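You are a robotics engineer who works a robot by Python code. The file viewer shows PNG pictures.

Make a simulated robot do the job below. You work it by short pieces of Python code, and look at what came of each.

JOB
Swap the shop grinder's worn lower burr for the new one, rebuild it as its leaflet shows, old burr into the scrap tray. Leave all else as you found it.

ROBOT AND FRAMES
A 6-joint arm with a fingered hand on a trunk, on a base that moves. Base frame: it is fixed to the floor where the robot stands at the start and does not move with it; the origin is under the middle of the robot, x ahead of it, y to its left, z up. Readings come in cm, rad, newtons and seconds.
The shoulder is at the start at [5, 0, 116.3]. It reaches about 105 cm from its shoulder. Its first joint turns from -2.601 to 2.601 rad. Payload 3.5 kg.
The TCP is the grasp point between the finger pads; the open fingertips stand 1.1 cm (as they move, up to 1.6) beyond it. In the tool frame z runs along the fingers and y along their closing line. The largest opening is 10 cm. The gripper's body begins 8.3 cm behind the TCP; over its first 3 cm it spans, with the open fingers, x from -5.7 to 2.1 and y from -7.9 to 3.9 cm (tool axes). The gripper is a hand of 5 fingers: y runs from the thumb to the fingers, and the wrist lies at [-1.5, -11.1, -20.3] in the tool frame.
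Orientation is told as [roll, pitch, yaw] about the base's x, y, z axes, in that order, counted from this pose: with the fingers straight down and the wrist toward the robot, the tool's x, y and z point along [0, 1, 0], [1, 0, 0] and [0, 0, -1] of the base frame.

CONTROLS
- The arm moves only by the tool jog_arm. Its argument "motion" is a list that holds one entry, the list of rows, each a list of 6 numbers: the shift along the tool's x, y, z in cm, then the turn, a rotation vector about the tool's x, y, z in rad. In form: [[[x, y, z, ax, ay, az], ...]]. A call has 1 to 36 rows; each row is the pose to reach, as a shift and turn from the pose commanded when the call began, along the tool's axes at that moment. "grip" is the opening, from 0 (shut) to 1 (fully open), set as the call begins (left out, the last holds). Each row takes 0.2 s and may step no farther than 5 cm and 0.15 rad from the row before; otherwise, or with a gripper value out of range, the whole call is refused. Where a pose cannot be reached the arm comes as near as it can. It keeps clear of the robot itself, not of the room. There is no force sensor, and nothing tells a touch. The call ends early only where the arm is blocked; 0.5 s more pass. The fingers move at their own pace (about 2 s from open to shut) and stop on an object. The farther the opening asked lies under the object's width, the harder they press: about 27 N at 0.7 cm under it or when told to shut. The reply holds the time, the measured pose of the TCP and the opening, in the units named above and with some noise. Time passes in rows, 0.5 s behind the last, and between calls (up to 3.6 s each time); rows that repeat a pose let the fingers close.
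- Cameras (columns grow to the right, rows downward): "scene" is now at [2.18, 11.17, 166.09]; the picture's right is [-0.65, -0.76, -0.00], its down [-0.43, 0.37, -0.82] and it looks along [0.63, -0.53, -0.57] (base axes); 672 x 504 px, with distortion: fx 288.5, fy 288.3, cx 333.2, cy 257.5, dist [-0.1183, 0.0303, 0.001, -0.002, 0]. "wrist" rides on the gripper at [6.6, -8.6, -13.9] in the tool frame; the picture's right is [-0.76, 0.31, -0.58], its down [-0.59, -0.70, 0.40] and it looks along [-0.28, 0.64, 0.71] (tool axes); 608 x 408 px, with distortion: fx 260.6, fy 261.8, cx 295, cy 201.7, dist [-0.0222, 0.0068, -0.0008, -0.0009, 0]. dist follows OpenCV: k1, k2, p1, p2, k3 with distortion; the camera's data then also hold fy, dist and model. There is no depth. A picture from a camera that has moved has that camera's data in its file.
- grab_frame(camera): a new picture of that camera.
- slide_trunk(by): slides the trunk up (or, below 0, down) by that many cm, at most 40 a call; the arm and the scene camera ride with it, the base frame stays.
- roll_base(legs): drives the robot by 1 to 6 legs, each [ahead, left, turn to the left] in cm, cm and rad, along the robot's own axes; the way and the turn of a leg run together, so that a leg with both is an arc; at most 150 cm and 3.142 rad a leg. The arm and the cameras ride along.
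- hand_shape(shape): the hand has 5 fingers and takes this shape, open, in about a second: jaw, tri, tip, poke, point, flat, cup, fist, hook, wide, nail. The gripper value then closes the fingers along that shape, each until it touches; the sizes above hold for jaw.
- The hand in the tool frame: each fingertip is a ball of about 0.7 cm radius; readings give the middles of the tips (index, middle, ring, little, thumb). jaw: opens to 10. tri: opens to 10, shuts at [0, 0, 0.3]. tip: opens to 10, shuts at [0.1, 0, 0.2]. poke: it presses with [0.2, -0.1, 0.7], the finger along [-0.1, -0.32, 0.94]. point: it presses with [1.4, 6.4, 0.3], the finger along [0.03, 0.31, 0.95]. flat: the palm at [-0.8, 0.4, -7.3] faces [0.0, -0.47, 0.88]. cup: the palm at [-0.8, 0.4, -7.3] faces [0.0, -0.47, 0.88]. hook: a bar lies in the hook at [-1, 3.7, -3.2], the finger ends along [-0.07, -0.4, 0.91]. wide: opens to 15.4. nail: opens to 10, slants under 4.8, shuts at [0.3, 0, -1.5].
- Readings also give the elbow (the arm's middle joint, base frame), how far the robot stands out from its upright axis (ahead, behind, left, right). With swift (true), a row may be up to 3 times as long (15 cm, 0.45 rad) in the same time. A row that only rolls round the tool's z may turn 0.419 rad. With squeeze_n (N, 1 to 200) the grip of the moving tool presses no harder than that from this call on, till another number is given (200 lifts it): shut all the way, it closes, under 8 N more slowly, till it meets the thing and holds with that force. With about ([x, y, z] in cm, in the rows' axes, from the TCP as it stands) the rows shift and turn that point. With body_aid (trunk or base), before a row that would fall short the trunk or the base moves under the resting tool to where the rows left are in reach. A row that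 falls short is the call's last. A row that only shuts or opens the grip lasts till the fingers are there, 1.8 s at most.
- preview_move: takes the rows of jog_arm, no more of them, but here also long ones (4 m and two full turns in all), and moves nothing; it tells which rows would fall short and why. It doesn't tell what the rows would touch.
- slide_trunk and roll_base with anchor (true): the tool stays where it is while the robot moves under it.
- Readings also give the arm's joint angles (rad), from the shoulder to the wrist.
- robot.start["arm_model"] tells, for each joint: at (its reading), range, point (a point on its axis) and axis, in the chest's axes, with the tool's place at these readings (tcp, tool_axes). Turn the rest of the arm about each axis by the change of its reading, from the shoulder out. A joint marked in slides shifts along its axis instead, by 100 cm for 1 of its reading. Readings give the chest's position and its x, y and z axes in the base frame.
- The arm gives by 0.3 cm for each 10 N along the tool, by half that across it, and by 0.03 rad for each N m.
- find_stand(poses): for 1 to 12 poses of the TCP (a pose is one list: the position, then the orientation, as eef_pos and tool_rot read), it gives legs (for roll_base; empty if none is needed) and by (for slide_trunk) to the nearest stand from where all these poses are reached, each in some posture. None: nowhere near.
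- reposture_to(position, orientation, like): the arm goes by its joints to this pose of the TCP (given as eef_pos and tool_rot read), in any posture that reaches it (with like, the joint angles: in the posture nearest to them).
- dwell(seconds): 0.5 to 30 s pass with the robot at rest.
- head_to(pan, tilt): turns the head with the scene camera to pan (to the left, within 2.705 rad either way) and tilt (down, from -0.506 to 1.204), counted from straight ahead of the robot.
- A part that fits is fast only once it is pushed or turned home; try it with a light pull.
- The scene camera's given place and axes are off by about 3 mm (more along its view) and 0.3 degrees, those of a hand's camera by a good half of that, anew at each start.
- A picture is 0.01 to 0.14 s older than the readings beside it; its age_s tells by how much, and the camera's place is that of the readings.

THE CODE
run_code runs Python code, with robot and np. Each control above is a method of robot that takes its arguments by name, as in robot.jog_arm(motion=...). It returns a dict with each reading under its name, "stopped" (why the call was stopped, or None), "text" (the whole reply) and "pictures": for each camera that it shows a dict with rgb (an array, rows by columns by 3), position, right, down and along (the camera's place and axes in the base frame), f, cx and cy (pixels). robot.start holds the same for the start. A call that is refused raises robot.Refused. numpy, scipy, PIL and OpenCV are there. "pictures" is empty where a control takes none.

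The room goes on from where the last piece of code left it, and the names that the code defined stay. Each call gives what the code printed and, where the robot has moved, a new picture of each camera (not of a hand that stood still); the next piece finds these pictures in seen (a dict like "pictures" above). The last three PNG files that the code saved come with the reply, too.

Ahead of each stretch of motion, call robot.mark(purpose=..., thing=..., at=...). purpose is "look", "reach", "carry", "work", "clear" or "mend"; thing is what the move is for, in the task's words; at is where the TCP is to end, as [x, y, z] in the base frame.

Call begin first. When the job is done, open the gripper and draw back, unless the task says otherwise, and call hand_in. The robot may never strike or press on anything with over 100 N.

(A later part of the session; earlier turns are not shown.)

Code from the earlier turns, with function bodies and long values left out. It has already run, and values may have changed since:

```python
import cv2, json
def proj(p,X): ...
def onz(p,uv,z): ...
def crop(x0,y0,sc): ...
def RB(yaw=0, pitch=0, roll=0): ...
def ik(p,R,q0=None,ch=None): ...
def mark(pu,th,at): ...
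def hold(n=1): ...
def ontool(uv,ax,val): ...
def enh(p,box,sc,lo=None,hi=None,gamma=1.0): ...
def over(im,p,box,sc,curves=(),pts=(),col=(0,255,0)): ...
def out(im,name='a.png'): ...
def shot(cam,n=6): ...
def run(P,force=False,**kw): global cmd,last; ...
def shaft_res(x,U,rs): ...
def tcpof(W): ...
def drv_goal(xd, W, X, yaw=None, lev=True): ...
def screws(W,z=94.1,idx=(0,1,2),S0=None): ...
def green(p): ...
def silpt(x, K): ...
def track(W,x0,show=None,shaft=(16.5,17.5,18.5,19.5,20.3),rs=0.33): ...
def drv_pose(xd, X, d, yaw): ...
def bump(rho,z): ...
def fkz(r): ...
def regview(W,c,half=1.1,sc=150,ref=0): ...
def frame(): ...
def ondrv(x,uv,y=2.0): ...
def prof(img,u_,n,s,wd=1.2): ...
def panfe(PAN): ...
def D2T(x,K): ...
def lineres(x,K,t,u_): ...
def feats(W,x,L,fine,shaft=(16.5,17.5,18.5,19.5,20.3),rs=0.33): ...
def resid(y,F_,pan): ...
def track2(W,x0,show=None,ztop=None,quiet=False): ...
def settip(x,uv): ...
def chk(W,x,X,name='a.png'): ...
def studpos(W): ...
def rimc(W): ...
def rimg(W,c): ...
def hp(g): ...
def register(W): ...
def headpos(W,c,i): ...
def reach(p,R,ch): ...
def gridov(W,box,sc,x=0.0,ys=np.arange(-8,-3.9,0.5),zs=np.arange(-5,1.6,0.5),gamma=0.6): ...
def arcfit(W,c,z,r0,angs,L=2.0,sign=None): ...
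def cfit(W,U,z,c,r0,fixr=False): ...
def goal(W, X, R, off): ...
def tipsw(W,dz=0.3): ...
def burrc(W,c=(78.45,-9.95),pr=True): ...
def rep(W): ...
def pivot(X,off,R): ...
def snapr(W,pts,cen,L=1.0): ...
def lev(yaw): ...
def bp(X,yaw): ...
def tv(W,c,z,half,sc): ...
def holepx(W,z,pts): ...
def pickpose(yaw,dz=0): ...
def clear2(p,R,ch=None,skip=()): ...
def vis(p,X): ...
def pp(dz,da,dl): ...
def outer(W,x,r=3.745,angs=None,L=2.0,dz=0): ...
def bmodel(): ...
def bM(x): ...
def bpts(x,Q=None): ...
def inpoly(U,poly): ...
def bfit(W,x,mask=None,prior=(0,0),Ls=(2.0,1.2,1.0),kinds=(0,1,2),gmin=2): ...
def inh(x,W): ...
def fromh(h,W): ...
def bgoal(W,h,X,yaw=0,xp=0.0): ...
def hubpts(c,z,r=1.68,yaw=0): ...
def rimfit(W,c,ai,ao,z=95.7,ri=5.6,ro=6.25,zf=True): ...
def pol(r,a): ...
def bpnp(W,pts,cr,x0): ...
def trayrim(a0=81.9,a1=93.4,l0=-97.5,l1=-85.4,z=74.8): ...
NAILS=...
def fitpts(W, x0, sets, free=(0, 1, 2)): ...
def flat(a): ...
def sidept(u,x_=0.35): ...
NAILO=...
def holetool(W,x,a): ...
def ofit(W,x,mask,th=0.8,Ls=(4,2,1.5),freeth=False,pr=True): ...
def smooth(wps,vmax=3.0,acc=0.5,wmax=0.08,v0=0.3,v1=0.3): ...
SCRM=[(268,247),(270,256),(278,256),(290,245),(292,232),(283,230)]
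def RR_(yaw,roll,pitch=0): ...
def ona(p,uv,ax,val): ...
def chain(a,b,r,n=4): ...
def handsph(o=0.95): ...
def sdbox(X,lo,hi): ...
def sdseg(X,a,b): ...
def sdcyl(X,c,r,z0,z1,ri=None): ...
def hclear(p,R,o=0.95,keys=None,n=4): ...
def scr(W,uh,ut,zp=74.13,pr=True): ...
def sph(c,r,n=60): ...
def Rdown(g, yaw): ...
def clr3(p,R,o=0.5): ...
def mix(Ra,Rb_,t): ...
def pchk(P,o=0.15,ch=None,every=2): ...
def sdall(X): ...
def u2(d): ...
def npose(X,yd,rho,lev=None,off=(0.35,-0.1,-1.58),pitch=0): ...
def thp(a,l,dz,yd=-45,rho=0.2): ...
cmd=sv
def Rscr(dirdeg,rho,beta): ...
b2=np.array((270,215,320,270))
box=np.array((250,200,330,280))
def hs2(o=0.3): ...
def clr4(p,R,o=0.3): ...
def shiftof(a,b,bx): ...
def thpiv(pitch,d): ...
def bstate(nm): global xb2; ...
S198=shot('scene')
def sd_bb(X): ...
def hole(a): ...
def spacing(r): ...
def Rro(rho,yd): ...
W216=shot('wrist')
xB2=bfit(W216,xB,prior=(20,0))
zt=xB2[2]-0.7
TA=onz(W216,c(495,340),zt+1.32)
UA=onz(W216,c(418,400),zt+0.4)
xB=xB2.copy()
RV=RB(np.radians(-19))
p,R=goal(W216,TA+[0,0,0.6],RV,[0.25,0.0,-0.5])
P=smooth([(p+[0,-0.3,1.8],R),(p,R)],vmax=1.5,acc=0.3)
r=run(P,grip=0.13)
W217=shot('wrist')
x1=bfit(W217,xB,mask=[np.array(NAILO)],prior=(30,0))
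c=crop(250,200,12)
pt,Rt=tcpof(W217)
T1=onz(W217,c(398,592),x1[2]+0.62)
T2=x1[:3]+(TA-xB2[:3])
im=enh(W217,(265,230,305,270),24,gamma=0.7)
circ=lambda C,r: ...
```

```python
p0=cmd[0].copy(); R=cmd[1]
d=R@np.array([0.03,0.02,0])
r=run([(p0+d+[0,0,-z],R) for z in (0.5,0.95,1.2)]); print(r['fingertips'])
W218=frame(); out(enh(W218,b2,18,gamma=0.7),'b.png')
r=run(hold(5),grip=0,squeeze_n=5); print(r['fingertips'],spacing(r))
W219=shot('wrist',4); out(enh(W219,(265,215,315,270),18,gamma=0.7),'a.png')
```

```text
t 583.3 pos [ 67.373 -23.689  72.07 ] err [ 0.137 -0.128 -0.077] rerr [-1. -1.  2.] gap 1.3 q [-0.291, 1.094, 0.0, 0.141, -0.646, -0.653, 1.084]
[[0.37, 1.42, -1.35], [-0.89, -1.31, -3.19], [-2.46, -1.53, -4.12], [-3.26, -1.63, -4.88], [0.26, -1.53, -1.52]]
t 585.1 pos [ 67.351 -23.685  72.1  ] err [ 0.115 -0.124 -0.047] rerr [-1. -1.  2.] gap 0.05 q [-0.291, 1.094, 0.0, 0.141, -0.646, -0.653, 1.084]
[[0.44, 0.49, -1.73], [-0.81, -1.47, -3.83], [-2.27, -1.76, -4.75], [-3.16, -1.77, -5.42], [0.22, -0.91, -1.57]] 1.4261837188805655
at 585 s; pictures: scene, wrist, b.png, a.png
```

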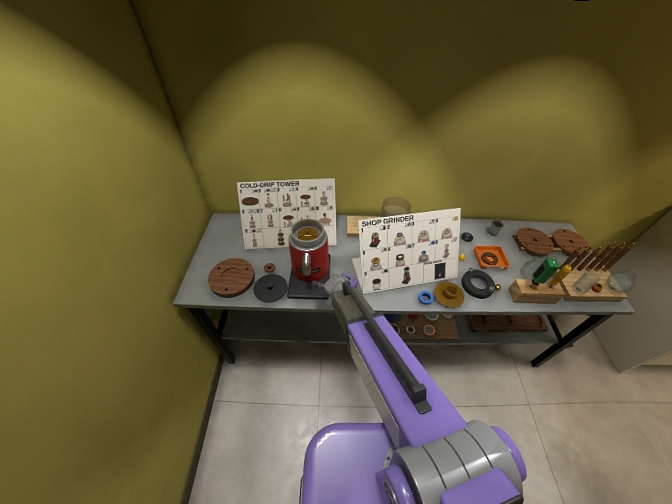

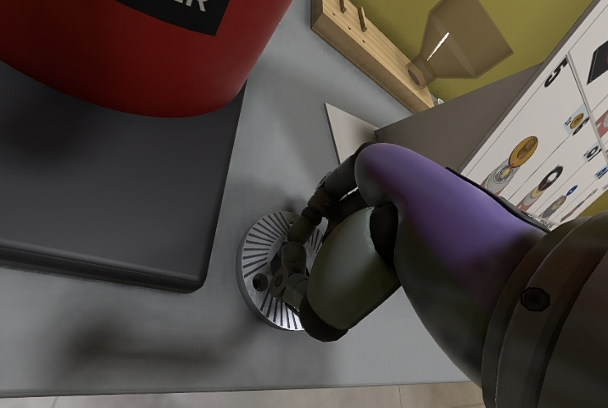

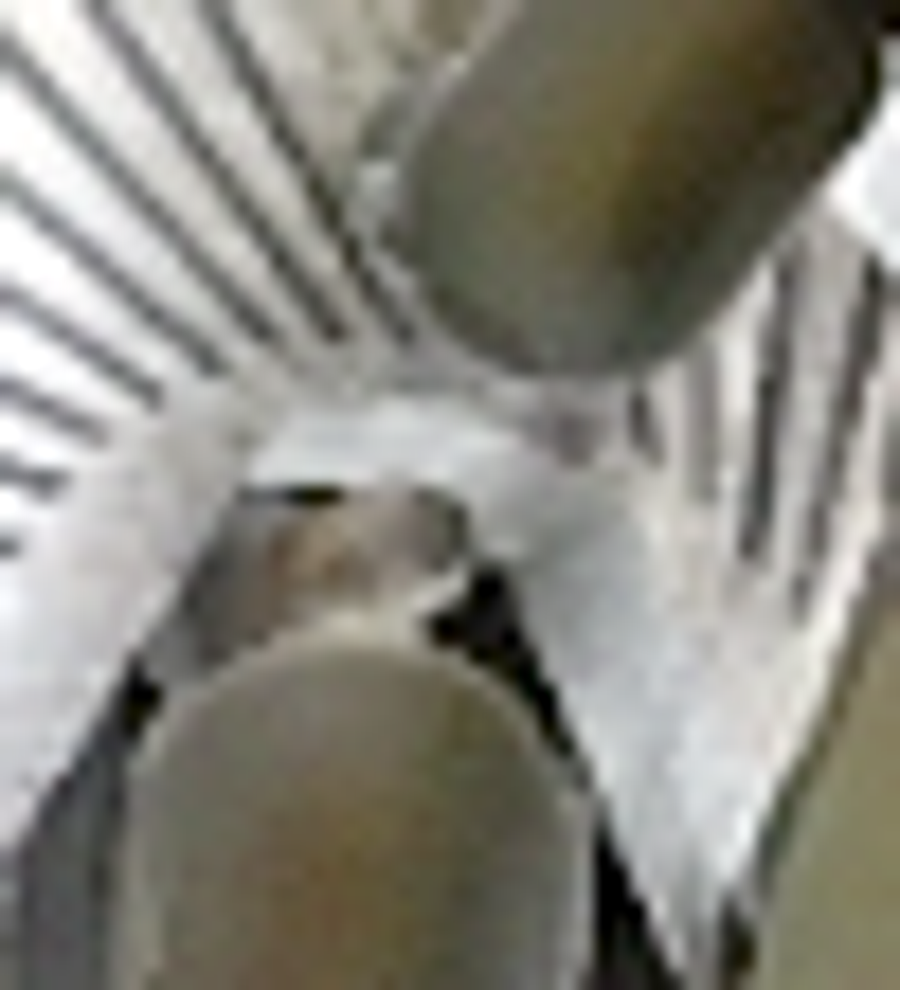

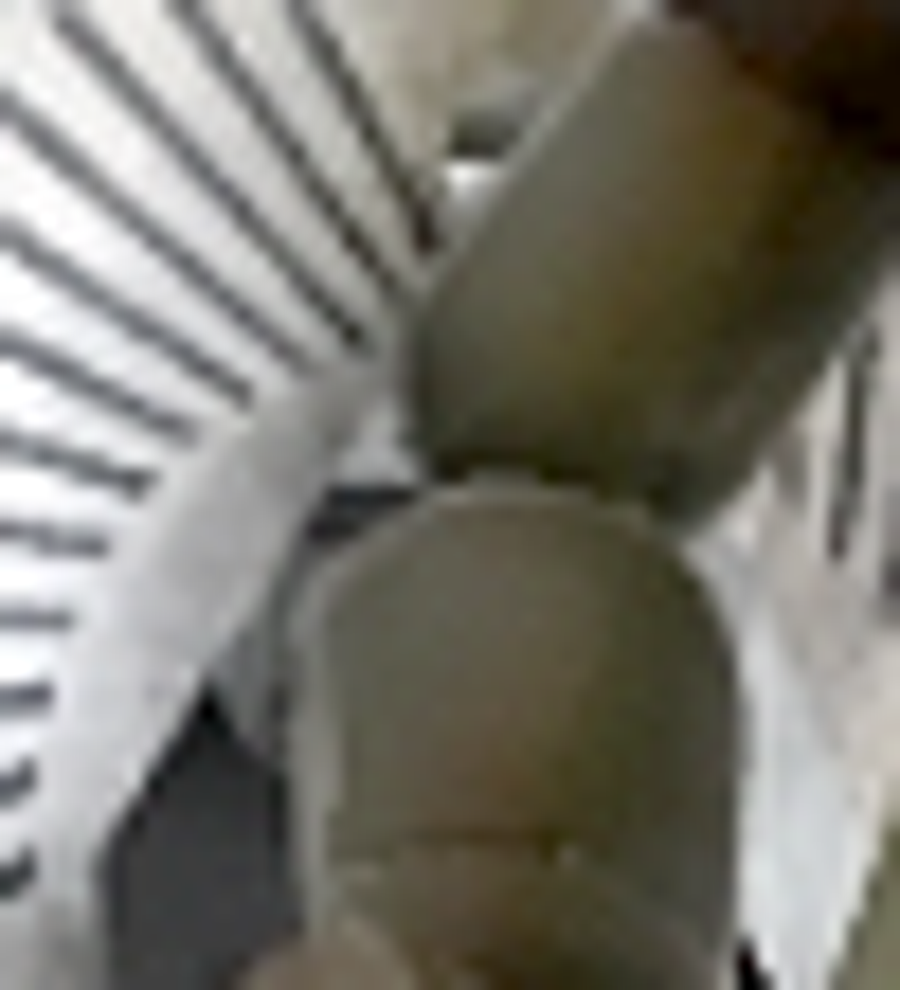

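```python
p0=cmd[0].copy()
r=run([(p0+[0,0,z],R) for z in (0.4,0.9,1.3)]); print(r['fingertips'],spacing(r))
W220=shot('wrist',3); out(enh(W220,(255,215,315,275),16,gamma=0.7),'a.png')
```

```text
t 586.2 pos [ 67.444 -23.575  73.34 ] err [ 0.207 -0.013 -0.107] rerr [-1. -1.  2.] gap 0.05 q [-0.291, 1.11, 0.0, 0.136, -0.634, -0.667, 1.068]
[[0.44, 0.49, -1.73], [-0.83, -1.41, -4.13], [-2.26, -1.81, -5.01], [-3.25, -1.75, -5.56], [0.3, -0.85, -1.51]] 1.3651373557265216
at 586 s; pictures: scene, wrist, a.png
```

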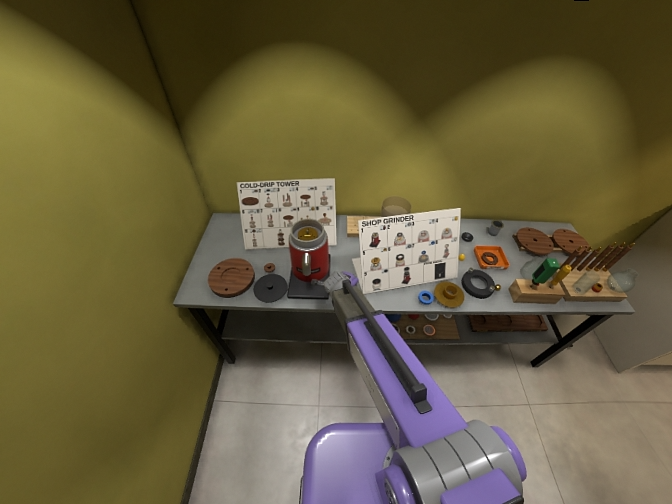

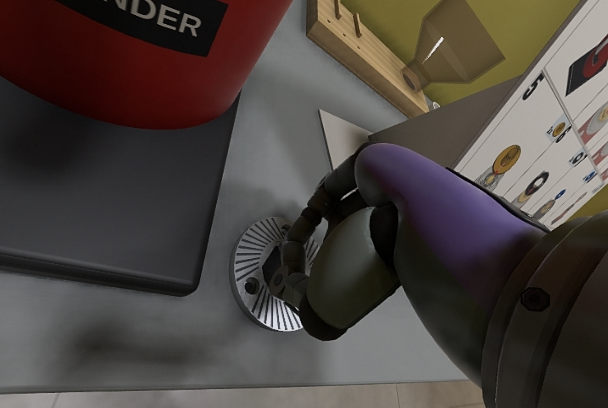

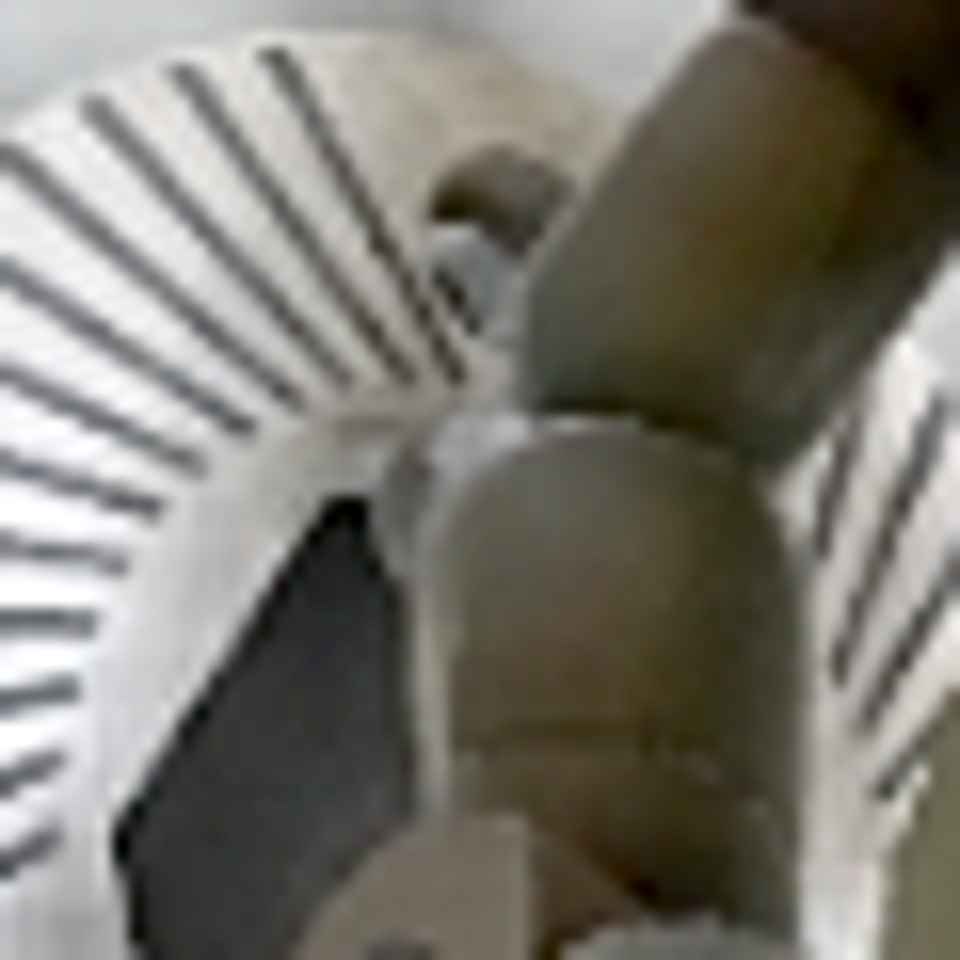

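```python
x1=bfit(W220,x1,mask=[np.array(NAILS)],prior=(30,0)); x1[3:5]=0
xB=x1.copy(); H0=hole(0); ux=R[:,0].copy(); ux[2]=0; ux/=np.linalg.norm(ux)
PIN=np.array([0.28,0.0,-0.5])
def at(W,u,z,v=0,H=None,R_=None,off=PIN):
    R_=RV if R_ is None else R_; H=H0 if H is None else H
    return goal(W,H+u*R_[:,0]+v*R_[:,1]+[0,0,z],R_,off)
pt,Rt=tcpof(W220); print('nail level above top',(pt+Rt@PIN)[2]-H0[2], 'head',ontool((285,246),2,0.1))
wp=[at(W220,-2.0,1.35),at(W220,-2.0,0.85)]
P=smooth(wp,vmax=1.0,acc=0.25,v0=0.3,v1=0.2)
P+=[at(W220,u,z) for u,z in ((-1.7,0.85),(-1.35,0.82),(-1.0,0.68),(-0.7,0.5),(-0.45,0.3))]
print(len(P),min(hclear(a,b,0.1,keys=['plate','spout','body','shop'],n=1)[0][0] for a,b in P))
mark('carry','screw onto the new burr',P[-1][0])
r=run(P); print(r['fingertips'],spacing(r))
W221=shot('wrist',3); out(enh(W221,(265,210,325,270),16,gamma=0.7),'a.png')
```

```text
bfit [ 66.31  -23.887  72.627] tilt [1.  0.3] yaw 2.2 n 64 rms 0.3
nail level above top 1.2975282888955064 head [0.33  0.103 0.1  ]
11 -0.23
t 588.8 pos [ 68.78  -24.566  72.54 ] err [ 0.031 -0.088  0.091] rerr [-4. -4.  1.] gap 0.05 q [-0.269, 1.108, 0.0, 0.15, -0.625, -0.651, 1.044]
[[0.57, 0.3, -1.69], [-0.82, -1.52, -4.65], [-2.28, -1.89, -5.31], [-3.19, -1.66, -5.99], [0.31, -0.67, -1.55]] 1.0139526616169021
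at 589 s; pictures: scene, wrist, a.png
```

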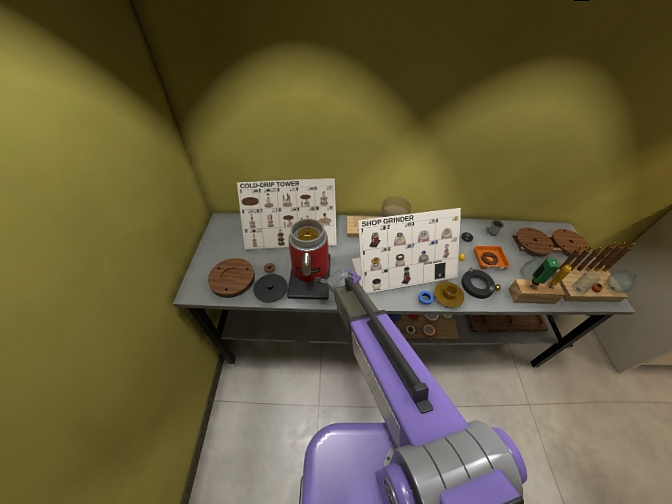

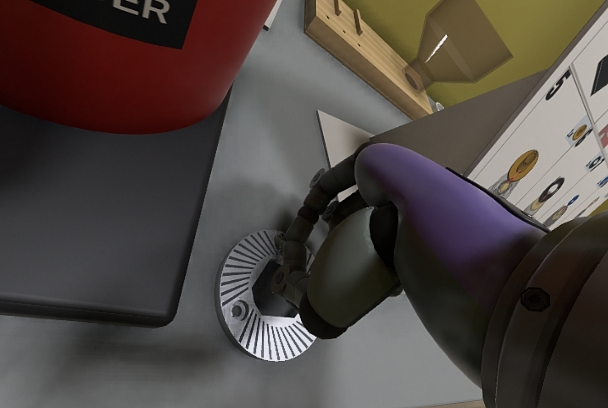

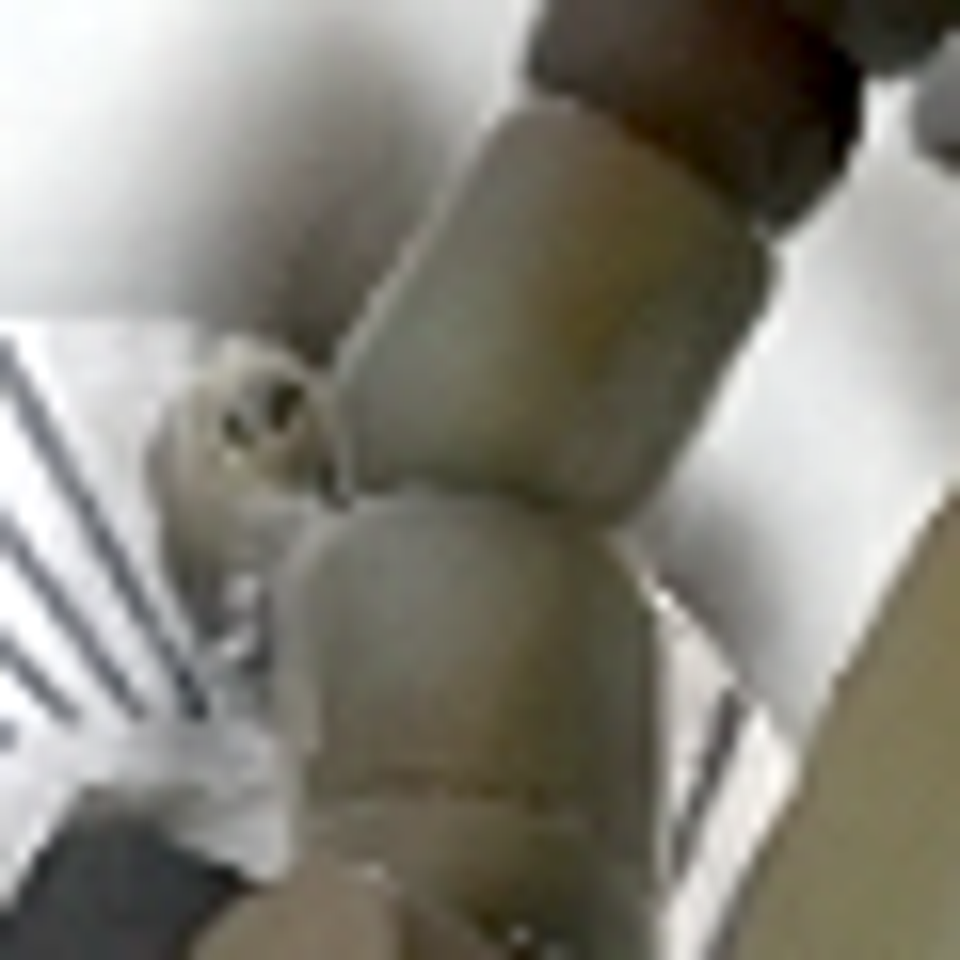

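```python
W221=shot('wrist',10)
x1=bfit(W221,x1,mask=[np.array(NAILS),np.array([(270,226),(270,255),(295,255),(295,226)])],prior=(30,0)); x1[3:5]=0; xB=x1.copy(); H0=hole(0)
bx=np.array((262,222,302,262)); im=enh(W221,tuple(bx),24)
out(im,'b.png')
out(over(im,W221,bx,24,curves=[circ(H0,0.5),circ(H0+[0,0,0.62],0.475),circ(H0+[0,0,0.22],0.475)],pts=[H0+[0,0,0.62]]),'a.png')
print([ (hclear(a,b,0.1,keys=['plate','spout','body','shop'],n=1)[0]) for a,b in P])
S201=shot('scene',6)
d=np.abs(S201['rgb'].astype(float)-S198['rgb'].astype(float)).mean(2)[195:305,350:475]
out(np.hstack([enh(S201,(350,195,475,305),4),np.repeat(np.clip(cv2.resize(d,None,fx=4,fy=4)*5,0,255).astype(np.uint8)[:,:,None],3,2)]),'c.png')
```

```text
bfit [ 66.31  -23.816  72.767] tilt [1.4 1.3] yaw 1.9 n 68 rms 0.36
[(1.76, 'shop', [-4.4, 2.4, -5.1]), (1.26, 'shop', [-4.4, 2.4, -5.1]), (0.64, 'shop', [-4.4, 2.4, -5.1]), (0.22, 'shop', [-4.4, 2.4, -5.1]), (-0.06, 'shop', [-4.4, 2.4, -5.1]), (-0.23, 'shop', [-4.4, 2.4, -5.1]), (-0.23, 'shop', [-4.4, 2.4, -5.1]), (-0.11, 'shop', [-4.4, 2.4, -5.1]), (0.08, 'shop', [-4.4, 2.4, -5.1]), (0.3, 'shop', [-4.4, 2.4, -5.1]), (0.52, 'shop', [-4.4, 2.4, -5.1])]
at 589 s; pictures: b.png, a.png, c.png
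```

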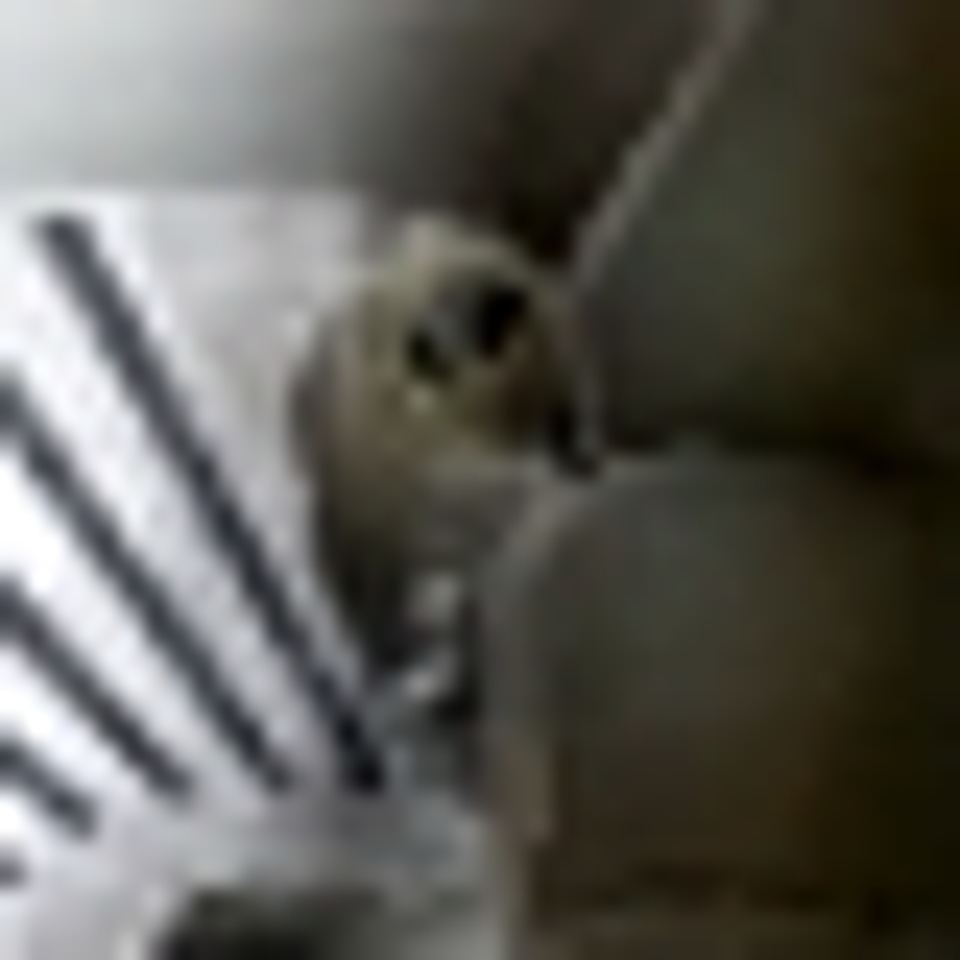

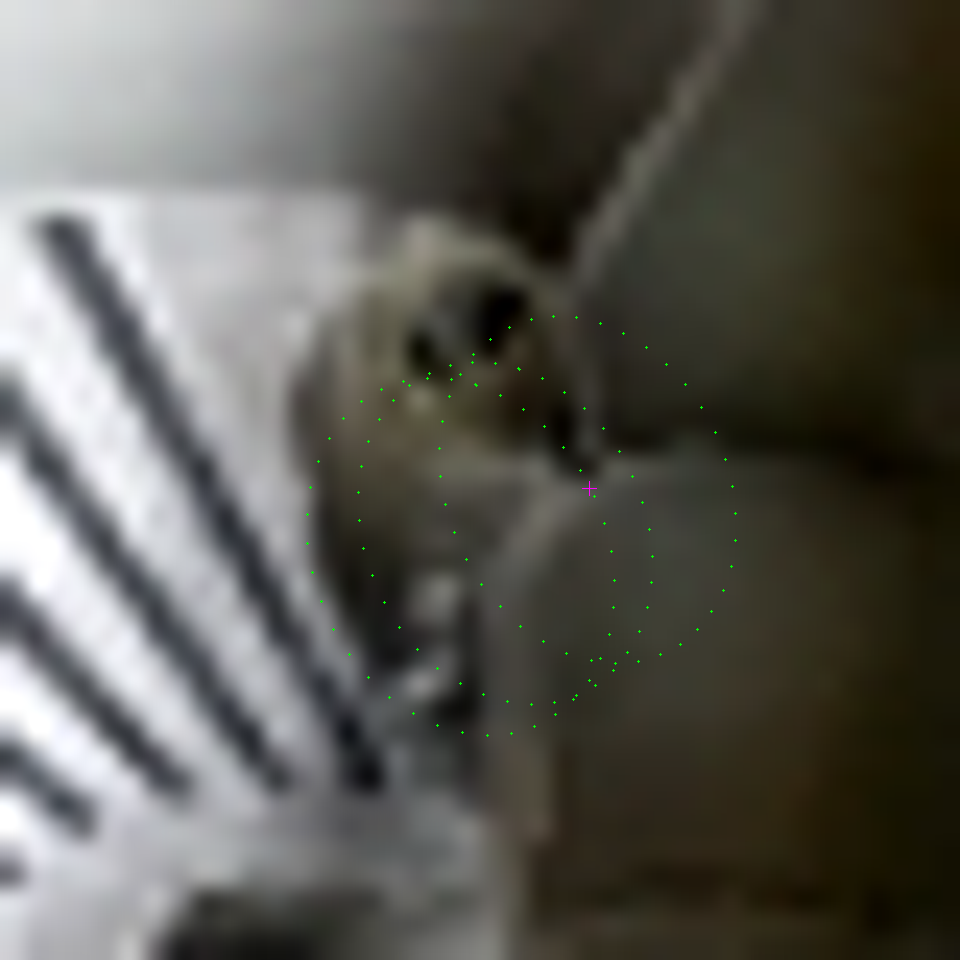

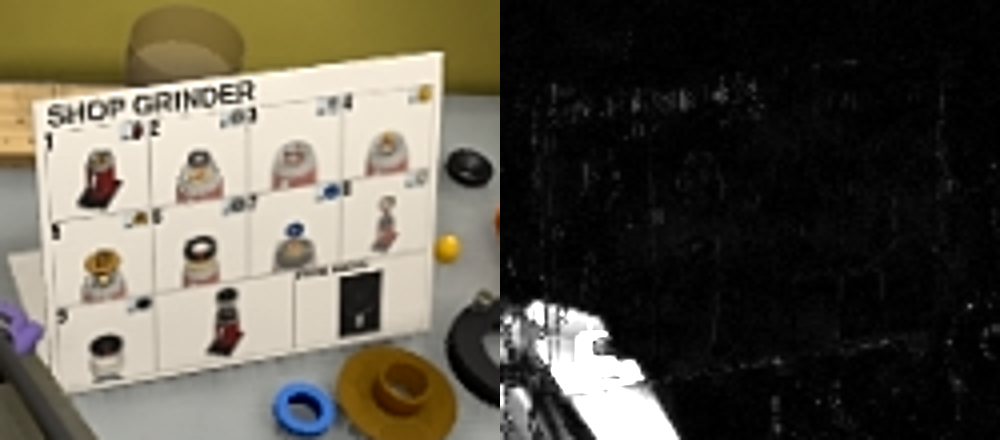

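```python
p0=cmd[0].copy(); R=cmd[1]
mark('clear','screw in the new burr',p0+[0,0,1.6])
P=[(p0+R@np.array(d),R) for d in ((-0.25,-0.1,-0.1),(-0.35,-0.3,-0.7),(-0.35,-0.4,-1.6))]
print([hclear(a,b,0.1,keys=['plate','spout','body','shop'],n=1)[0][0] for a,b in P])
r=run(P)
W222=shot('wrist',10)
x1=bfit(W222,x1,mask=[np.array(NAILS)],prior=(30,0)); x1[3:5]=0; xB=x1.copy(); H0=hole(0)
u=proj(W222,H0).round().astype(int); bx=np.array((u[0]-20,u[1]-24,u[0]+20,u[1]+16)); im=enh(W222,tuple(bx),24)
out(im,'b.png'); print(bx)
out(over(im,W222,bx,24,curves=[circ(H0,0.5),circ(H0+[0,0,0.62],0.475),circ(H0+[0,0,0.22],0.475)],pts=[H0+[0,0,0.62]]),'a.png')
```

```text
[0.35, 0.51, 0.96]
t 589.9 pos [ 68.157 -24.573  74.04 ] err [-0.096  0.11  -0.007] rerr [-4. -4.  1.] gap 0.05 q [-0.269, 1.126, 0.0, 0.14, -0.613, -0.667, 1.028]
bfit [ 66.303 -23.804  72.71 ] tilt [0.2 0.3] yaw 1.8 n 88 rms 0.38
[250 219 290 259]
at 590 s; pictures: scene, wrist, b.png, a.png
```

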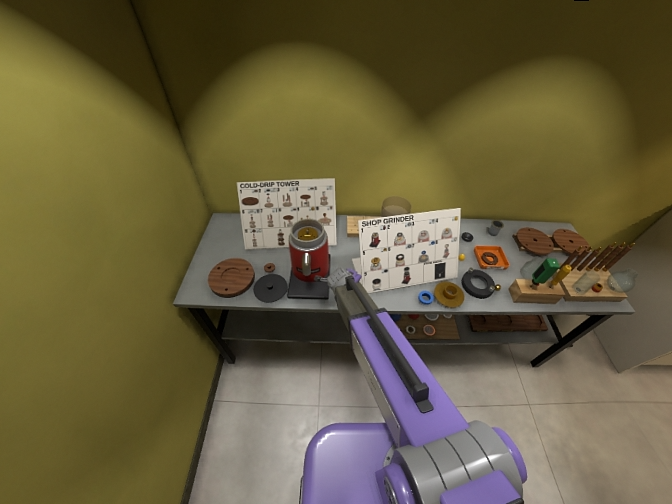

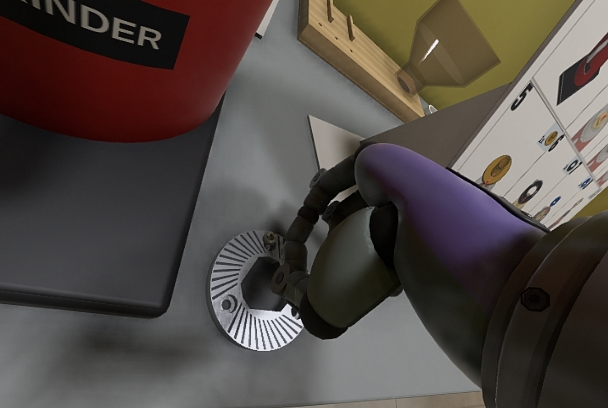

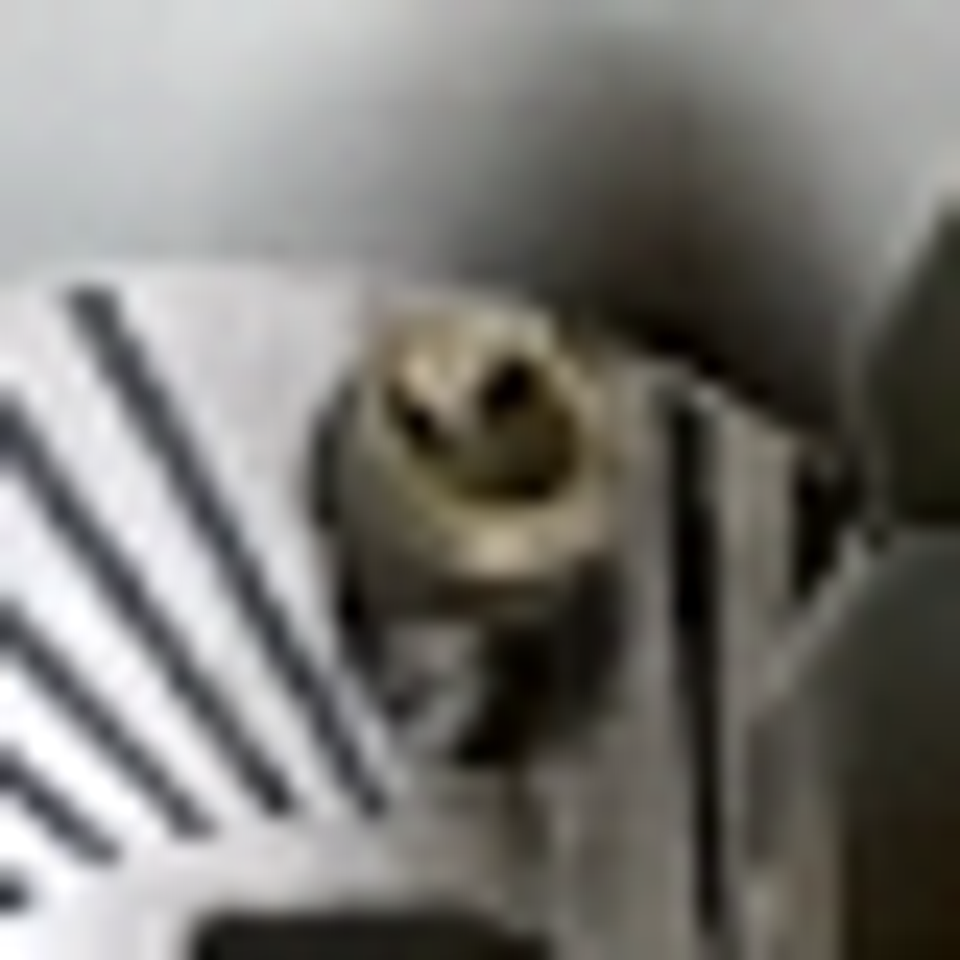

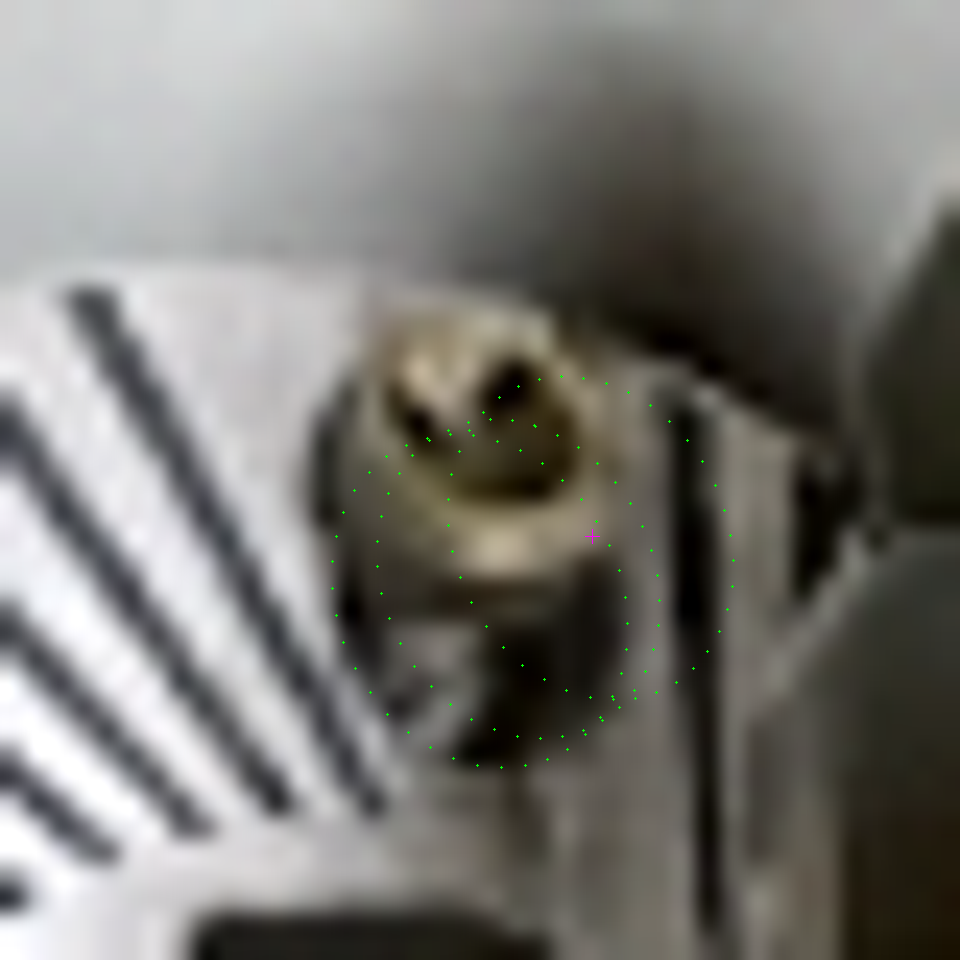

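```python
c=crop(250,219,24)
for z in (0.55,0.65,0.75,0.85):
    X=onz(W222,c(487,412),H0[2]+z); d=X-H0; print(z,d.round(2),'dir',np.degrees(np.arctan2(d[1],d[0])).round(),'tool',(RV.T@d).round(2))
def scrmodel(top,ax):
    ax=np.array(ax,float); ax/=np.linalg.norm(ax); a=np.cross(ax,[1,0,0.1]); a/=np.linalg.norm(a); b=np.cross(ax,a); t=np.linspace(0,6.28,40)
    C=lambda s,r: top-ax*s+r*(np.outer(np.cos(t),a)+np.outer(np.sin(t),b))
    return [C(0,0.33),C(0.12,0.475),C(0.4,0.475),C(0.85,0.225),C(1.32,0.225)]
ims=[]
for z,tz in ((0.6,-0.58),(0.75,-0.4)):
    X=onz(W222,c(487,412),H0[2]+z); d=X-H0; hd=d[:2]/np.linalg.norm(d[:2]); h=np.sqrt(1.32**2-(z-tz)**2); ax=np.r_[hd*h,z-tz]
    print('tilt',np.degrees(np.arctan2(h,z-tz)),'tip',(X-ax-H0).round(2))
    ims.append(over(im,W222,bx,24,curves=scrmodel(X,ax))[200:860,200:760])
out(np.hstack(ims),'a.png')
```

```text
0.55 [0.31 0.34 0.55] dir 48.0 tool [ 0.42  0.18 -0.55]
0.65 [0.26 0.39 0.65] dir 57.0 tool [ 0.46  0.12 -0.65]
0.75 [0.21 0.45 0.75] dir 65.0 tool [ 0.49  0.05 -0.75]
0.85 [0.16 0.5  0.85] dir 72.0 tool [ 0.53 -0.01 -0.85]
tilt 26.627478392974638 tip [-0.08 -0.1  -0.58]
tilt 29.400197236838387 tip [-0.06 -0.14 -0.4 ]
at 590 s; pictures: a.png
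```

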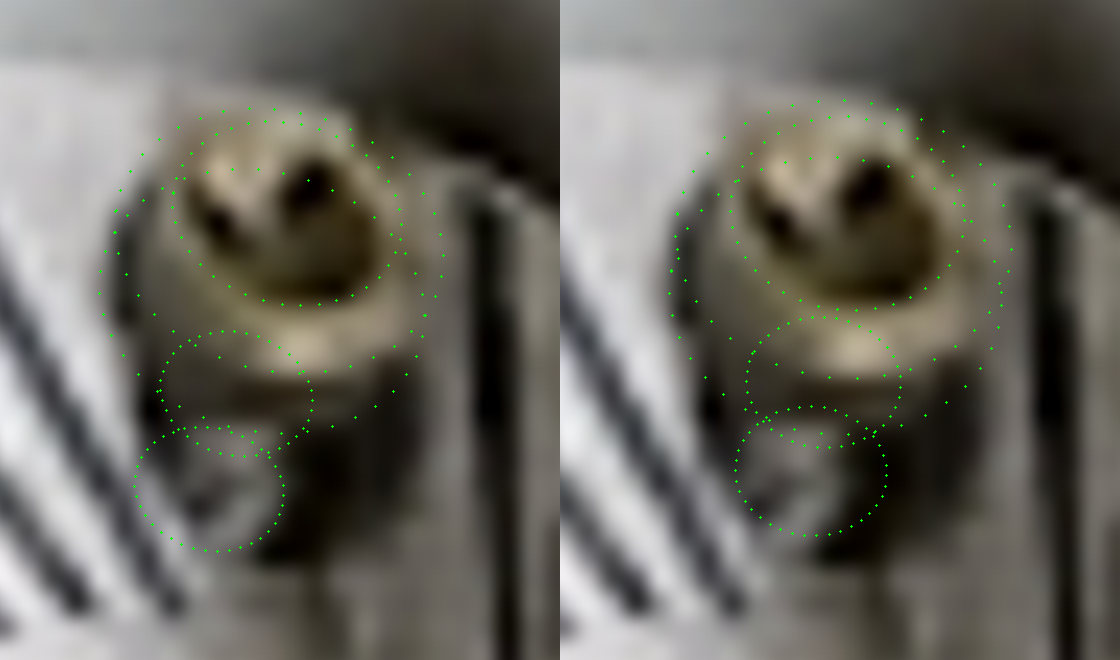

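```python
RN=RB(np.radians(-33)); PIN=np.array([0.32,-0.1,-0.5])
wp=[at(W222,1.0,1.6,R_=RN,off=PIN),at(W222,1.75,1.0,R_=RN,off=PIN),at(W222,1.75,0.15,R_=RN,off=PIN)]
P=smooth(wp,vmax=0.9,acc=0.2,v0=0.3,v1=0.2)
cl=[hclear(a,b,0.1,keys=['plate','spout','body','shop'],n=1)[0][:2] for a,b in P]; print(cl)
mark('work','screw in the new burr',P[-1][0])
if min(c_[0] for c_ in cl)>0.5:
    r=run(P); print(r['fingertips'])
    W223=shot('wrist',8)
    x1=bfit(W223,x1,mask=[np.array(NAILS)],prior=(30,0)); x1[3:5]=0; xB=x1.copy(); H0=hole(0)
    pt,Rt=tcpof(W223); print('hole in tool',Rt.T@(H0-pt))
    bx=np.array((270,215,330,275)); im=enh(W223,tuple(bx),16,gamma=0.7)
    out(over(im,W223,bx,16,curves=[circ(H0,0.5)]),'a.png')
```

```text
[(1.04, 'shop'), (1.19, 'shop'), (1.3, 'spout'), (0.1, 'spout'), (-0.78, 'spout'), (-1.23, 'spout'), (-1.31, 'spout'), (-1.32, 'spout')]
at 590 s; pictures: none, as the robot has not moved
```

```python
def at2(W,u,z,ddeg,R_,v=0,H=None):
    H=H0 if H is None else H
    return goal(W,H+u*u2(ddeg)+v*u2(ddeg-90)+[0,0,z],R_,PIN)
for yd in (-26,-22,-19,-15):
    for ro,pi in ((0,0),(0.08,0),(0,-0.08)):
        Rq=RB(np.radians(yd),pi,ro)
        print(yd,ro,pi,[hclear(*at2(W222,u,0.1,60,Rq),0.1,keys=['plate','spout','body','shop'],n=2) for u in (1.75,0.7)])
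```

```text
-26 0 0 [[(-0.1, 'spout', [6.9, -9.2, -14.6]), (1.59, 'shop', [-4.2, 2.5, -9.0])], [(0.93, 'spout', [6.9, -9.2, -14.6]), (1.18, 'shop', [-4.2, 2.5, -9.0])]]
-26 0.08 0 [[(1.03, 'spout', [6.9, -9.2, -14.6]), (1.26, 'shop', [-4.2, 2.5, -9.0])], [(0.89, 'shop', [-4.2, 2.5, -9.0]), (2.06, 'spout', [6.9, -9.2, -14.6])]]
-26 0 -0.08 [[(0.36, 'spout', [6.9, -9.2, -14.6]), (1.84, 'plate', [0.7, -3.4, -2.2])], [(1.3, 'spout', [6.9, -9.2, -14.6]), (1.52, 'shop', [-4.4, 2.4, -5.1])]]
-22 0 0 [[(0.66, 'spout', [6.9, -9.2, -14.6]), (1.47, 'shop', [-4.2, 2.5, -9.0])], [(0.96, 'shop', [-4.2, 2.5, -9.0]), (1.67, 'spout', [6.9, -9.2, -14.6])]]
-22 0.08 0 [[(1.04, 'shop', [-4.2, 2.5, -9.0]), (1.74, 'spout', [6.9, -9.2, -14.6])], [(0.71, 'shop', [-4.2, 2.5, -9.0]), (2.77, 'spout', [6.9, -9.2, -14.6])]]
-22 0 -0.08 [[(1.2, 'spout', [6.9, -9.2, -14.6]), (1.99, 'shop', [-4.2, 2.5, -9.0])], [(1.46, 'shop', [-4.4, 2.4, -5.1]), (2.15, 'spout', [6.9, -9.2, -14.6])]]
-19 0 0 [[(1.24, 'spout', [6.9, -9.2, -14.6]), (1.42, 'shop', [-4.2, 2.5, -9.0])], [(0.83, 'shop', [-4.2, 2.5, -9.0]), (2.25, 'spout', [6.9, -9.2, -14.6])]]
-19 0.08 0 [[(0.93, 'shop', [-4.2, 2.5, -9.0]), (2.29, 'spout', [6.9, -9.2, -14.6])], [(0.52, 'shop', [-4.2, 2.5, -9.0]), (3.31, 'plate', [0.7, -3.4, -2.2])]]
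-19 0 -0.08 [[(1.84, 'spout', [6.9, -9.2, -14.6]), (1.88, 'shop', [-4.2, 2.5, -9.0])], [(1.42, 'shop', [-4.2, 2.5, -9.0]), (2.78, 'spout', [6.9, -9.2, -14.6])]]
-15 0 0 [[(1.41, 'shop', [-4.2, 2.5, -9.0]), (2.02, 'spout', [6.9, -9.2, -14.6])], [(0.71, 'shop', [-4.2, 2.5, -9.0]), (3.03, 'spout', [6.9, -9.2, -14.6])]]
-15 0.08 0 [[(0.84, 'shop', [-4.2, 2.5, -9.0]), (2.62, 'plate', [0.7, -3.4, -2.2])], [(0.29, 'shop', [-4.2, 2.5, -9.0]), (3.52, 'plate', [0.7, -3.4, -2.2])]]
-15 0 -0.08 [[(1.77, 'shop', [-4.2, 2.5, -9.0]), (2.42, 'plate', [0.7, -3.4, -2.2])], [(1.23, 'shop', [-4.2, 2.5, -9.0]), (3.33, 'plate', [0.7, -3.4, -2.2])]]
at 590 s; pictures: none, as the robot has not moved
```

```python
RN=RB(np.radians(-20))
wp=[at2(W222,1.0,1.6,60,RN),at2(W222,1.7,1.0,60,RN),at2(W222,1.7,0.12,60,RN)]
P=smooth(wp,vmax=0.9,acc=0.2,v0=0.3,v1=0.2)
cl=[hclear(a,b,0.1,keys=['plate','spout','body','shop'],n=1)[0][:2] for a,b in P]; print(cl)
mark('work','screw in the new burr',P[-1][0])
if min(c_[0] for c_ in cl)>0.5:
    r=run(P); print(r['fingertips'])
    W223=shot('wrist',8)
    x1=bfit(W223,x1,mask=[np.array(NAILS)],prior=(30,0)); x1[3:5]=0; xB=x1.copy(); H0=hole(0)
    pt,Rt=tcpof(W223); print('hole in tool',Rt.T@(H0-pt))
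    bx=np.array((270,215,330,275)); im=enh(W223,tuple(bx),16,gamma=0.7)
    out(over(im,W223,bx,16,curves=[circ(H0,0.5)]),'a.png')
```

```text
[(0.93, 'shop'), (1.02, 'shop'), (1.35, 'shop'), (1.43, 'spout'), (1.13, 'spout'), (1.1, 'spout'), (1.09, 'spout')]
t 591.7 pos [ 69.672 -22.789  72.41 ] err [-0.069  0.002  0.136] rerr [-2.  4.  5.] gap 0.05 q [-0.291, 1.117, 0.0, 0.166, -0.621, -0.684, 1.065]
[[0.57, 0.3, -1.69], [-0.82, -1.52, -4.65], [-2.28, -1.89, -5.31], [-3.19, -1.66, -5.99], [0.22, -0.7, -1.58]]
bfit [ 66.244 -24.076  72.461] tilt [-0.4  0.3] yaw -1.7 n 47 rms 0.37
hole in tool [-1.469 -0.228 -0.071]
at 592 s; pictures: scene, wrist, a.png
```

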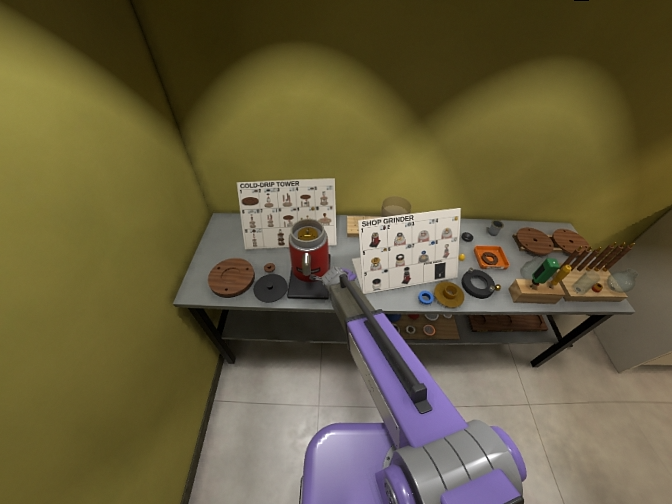

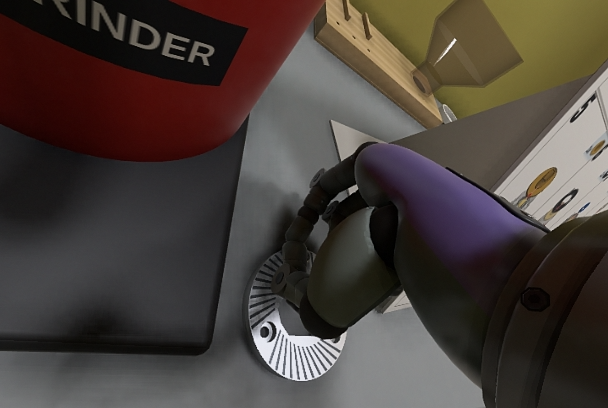

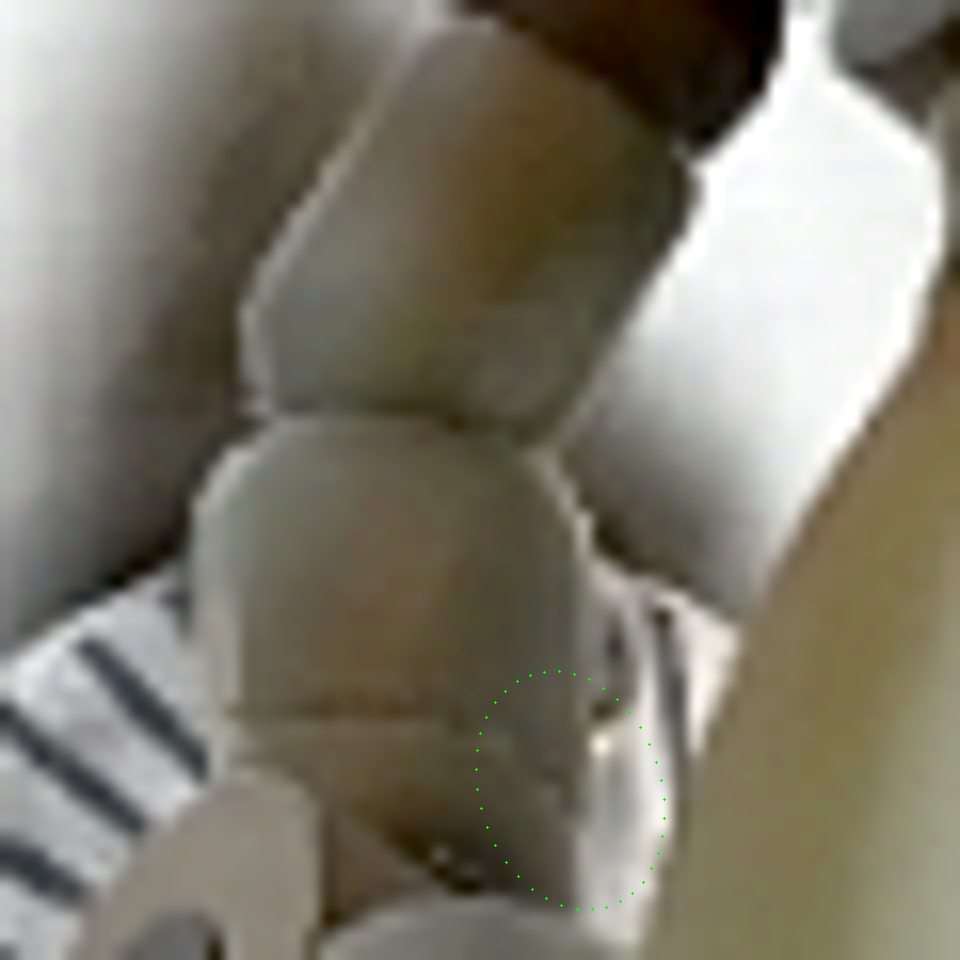

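```python
xs=np.array([66.303,-23.804,72.71,0,0,np.radians(1.9)])
NAILS2=np.array([(266,290),(268,276),(280,262),(280,240),(284,228),(298,205),(312,190),(420,190),(420,348),(312,348),(300,333),(294,318),(280,308),(270,299)])
for pr in ((30,0),(30,10)):
    x1=bfit(W223,xs,mask=[NAILS2],prior=pr,Ls=(3.5,2.5,1.5,1.0))
    xB=x1.copy(); xB[3:5]=0; H0=hole(0); print('hole in tool',Rt.T@(H0-pt))
bx=np.array((240,235,360,390)); im=enh(W223,tuple(bx),6,gamma=0.7)
out(over(im,W223,bx,6,curves=[bpts(x1)]),'a.png')
```

```text
bfit [ 66.258 -23.968  72.628] tilt [0.1 0.1] yaw 2.0 n 47 rms 0.29
hole in tool [-1.189 -0.315 -0.238]
bfit [ 66.258 -23.956  72.659] tilt [ 0.2 -0.1] yaw 2.1 n 48 rms 0.3
hole in tool [-1.176 -0.32  -0.269]
at 592 s; pictures: a.png
```

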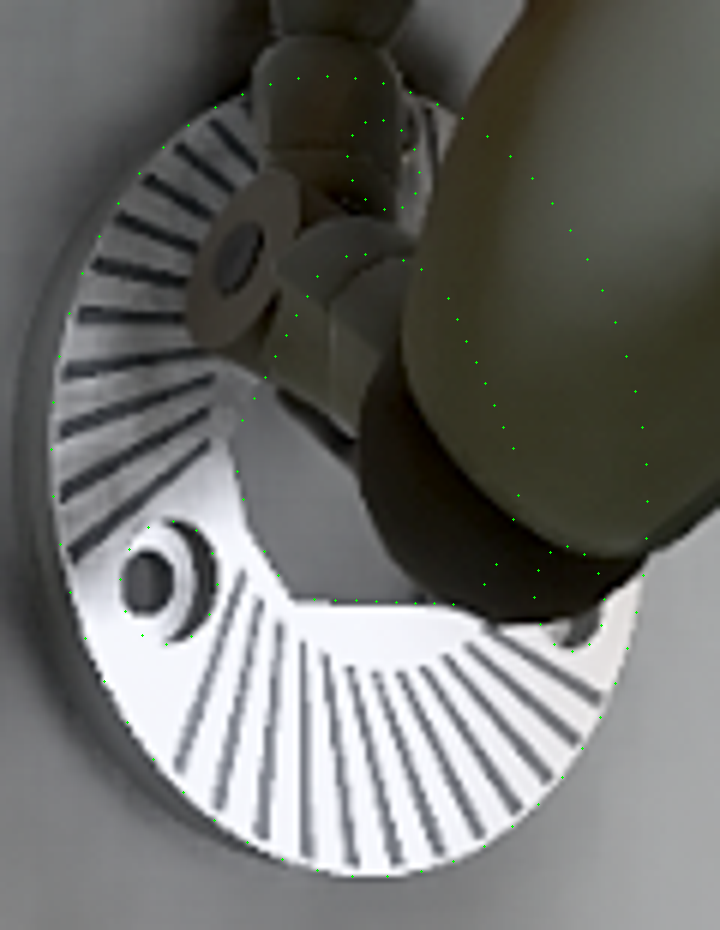

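```python
P=[at2(W223,u,z,60,RN) for u,z in ((1.42,0.12),(1.28,0.08),(1.14,0.12),(1.0,0.18),(0.87,0.24),(0.74,0.3),(0.68,0.33),(0.68,0.33))]
P+=[at2(W223,u,z,60,RN) for u,z in ((0.95,0.6),(0.9,1.4))]+[at2(W223,-0.6,1.9,70,RN,v=-0.4)]
cl=[hclear(a,b,0.1,keys=['plate','spout','body','shop'],n=1)[0][:2] for a,b in P]; print(cl)
r=run(P)
W224=shot('wrist',8)
x1=bfit(W224,xs,mask=[NAILS2],prior=(30,3),Ls=(3.5,2.5,1.5,1.0)); xB=x1.copy(); xB[3:5]=0; H0=hole(0)
def hview(W,H,name='a.png'):
    u=proj(W,H).round().astype(int); bx=np.array((u[0]-20,u[1]-22,u[0]+20,u[1]+16)); im=enh(W,tuple(bx),16); print(bx)
    out(np.hstack([im,over(im,W,bx,16,curves=[circ(H,0.5),circ(H+[0,0,0.62],0.33),circ(H+[0,0,0.22],0.475)],pts=[H+[0,0,0.62]])]),name); return bx
bx=hview(W224,H0)
```

```text
[(1.18, 'spout'), (1.24, 'shop'), (1.16, 'shop'), (1.09, 'shop'), (1.03, 'shop'), (0.97, 'shop'), (0.95, 'shop'), (0.95, 'shop'), (1.11, 'shop'), (1.33, 'shop'), (0.99, 'shop')]
t 594.3 pos [ 68.504 -24.585  74.1  ] err [ 0.057 -0.033  0.153] rerr [-1.  2.  1.] gap 0.05 q [-0.269, 1.129, 0.0, 0.141, -0.616, -0.679, 1.047]
bfit [ 66.389 -23.876  72.657] tilt [0.3 0.4] yaw 2.0 n 83 rms 0.38
[248 224 288 262]
at 594 s; pictures: scene, wrist, a.png
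```

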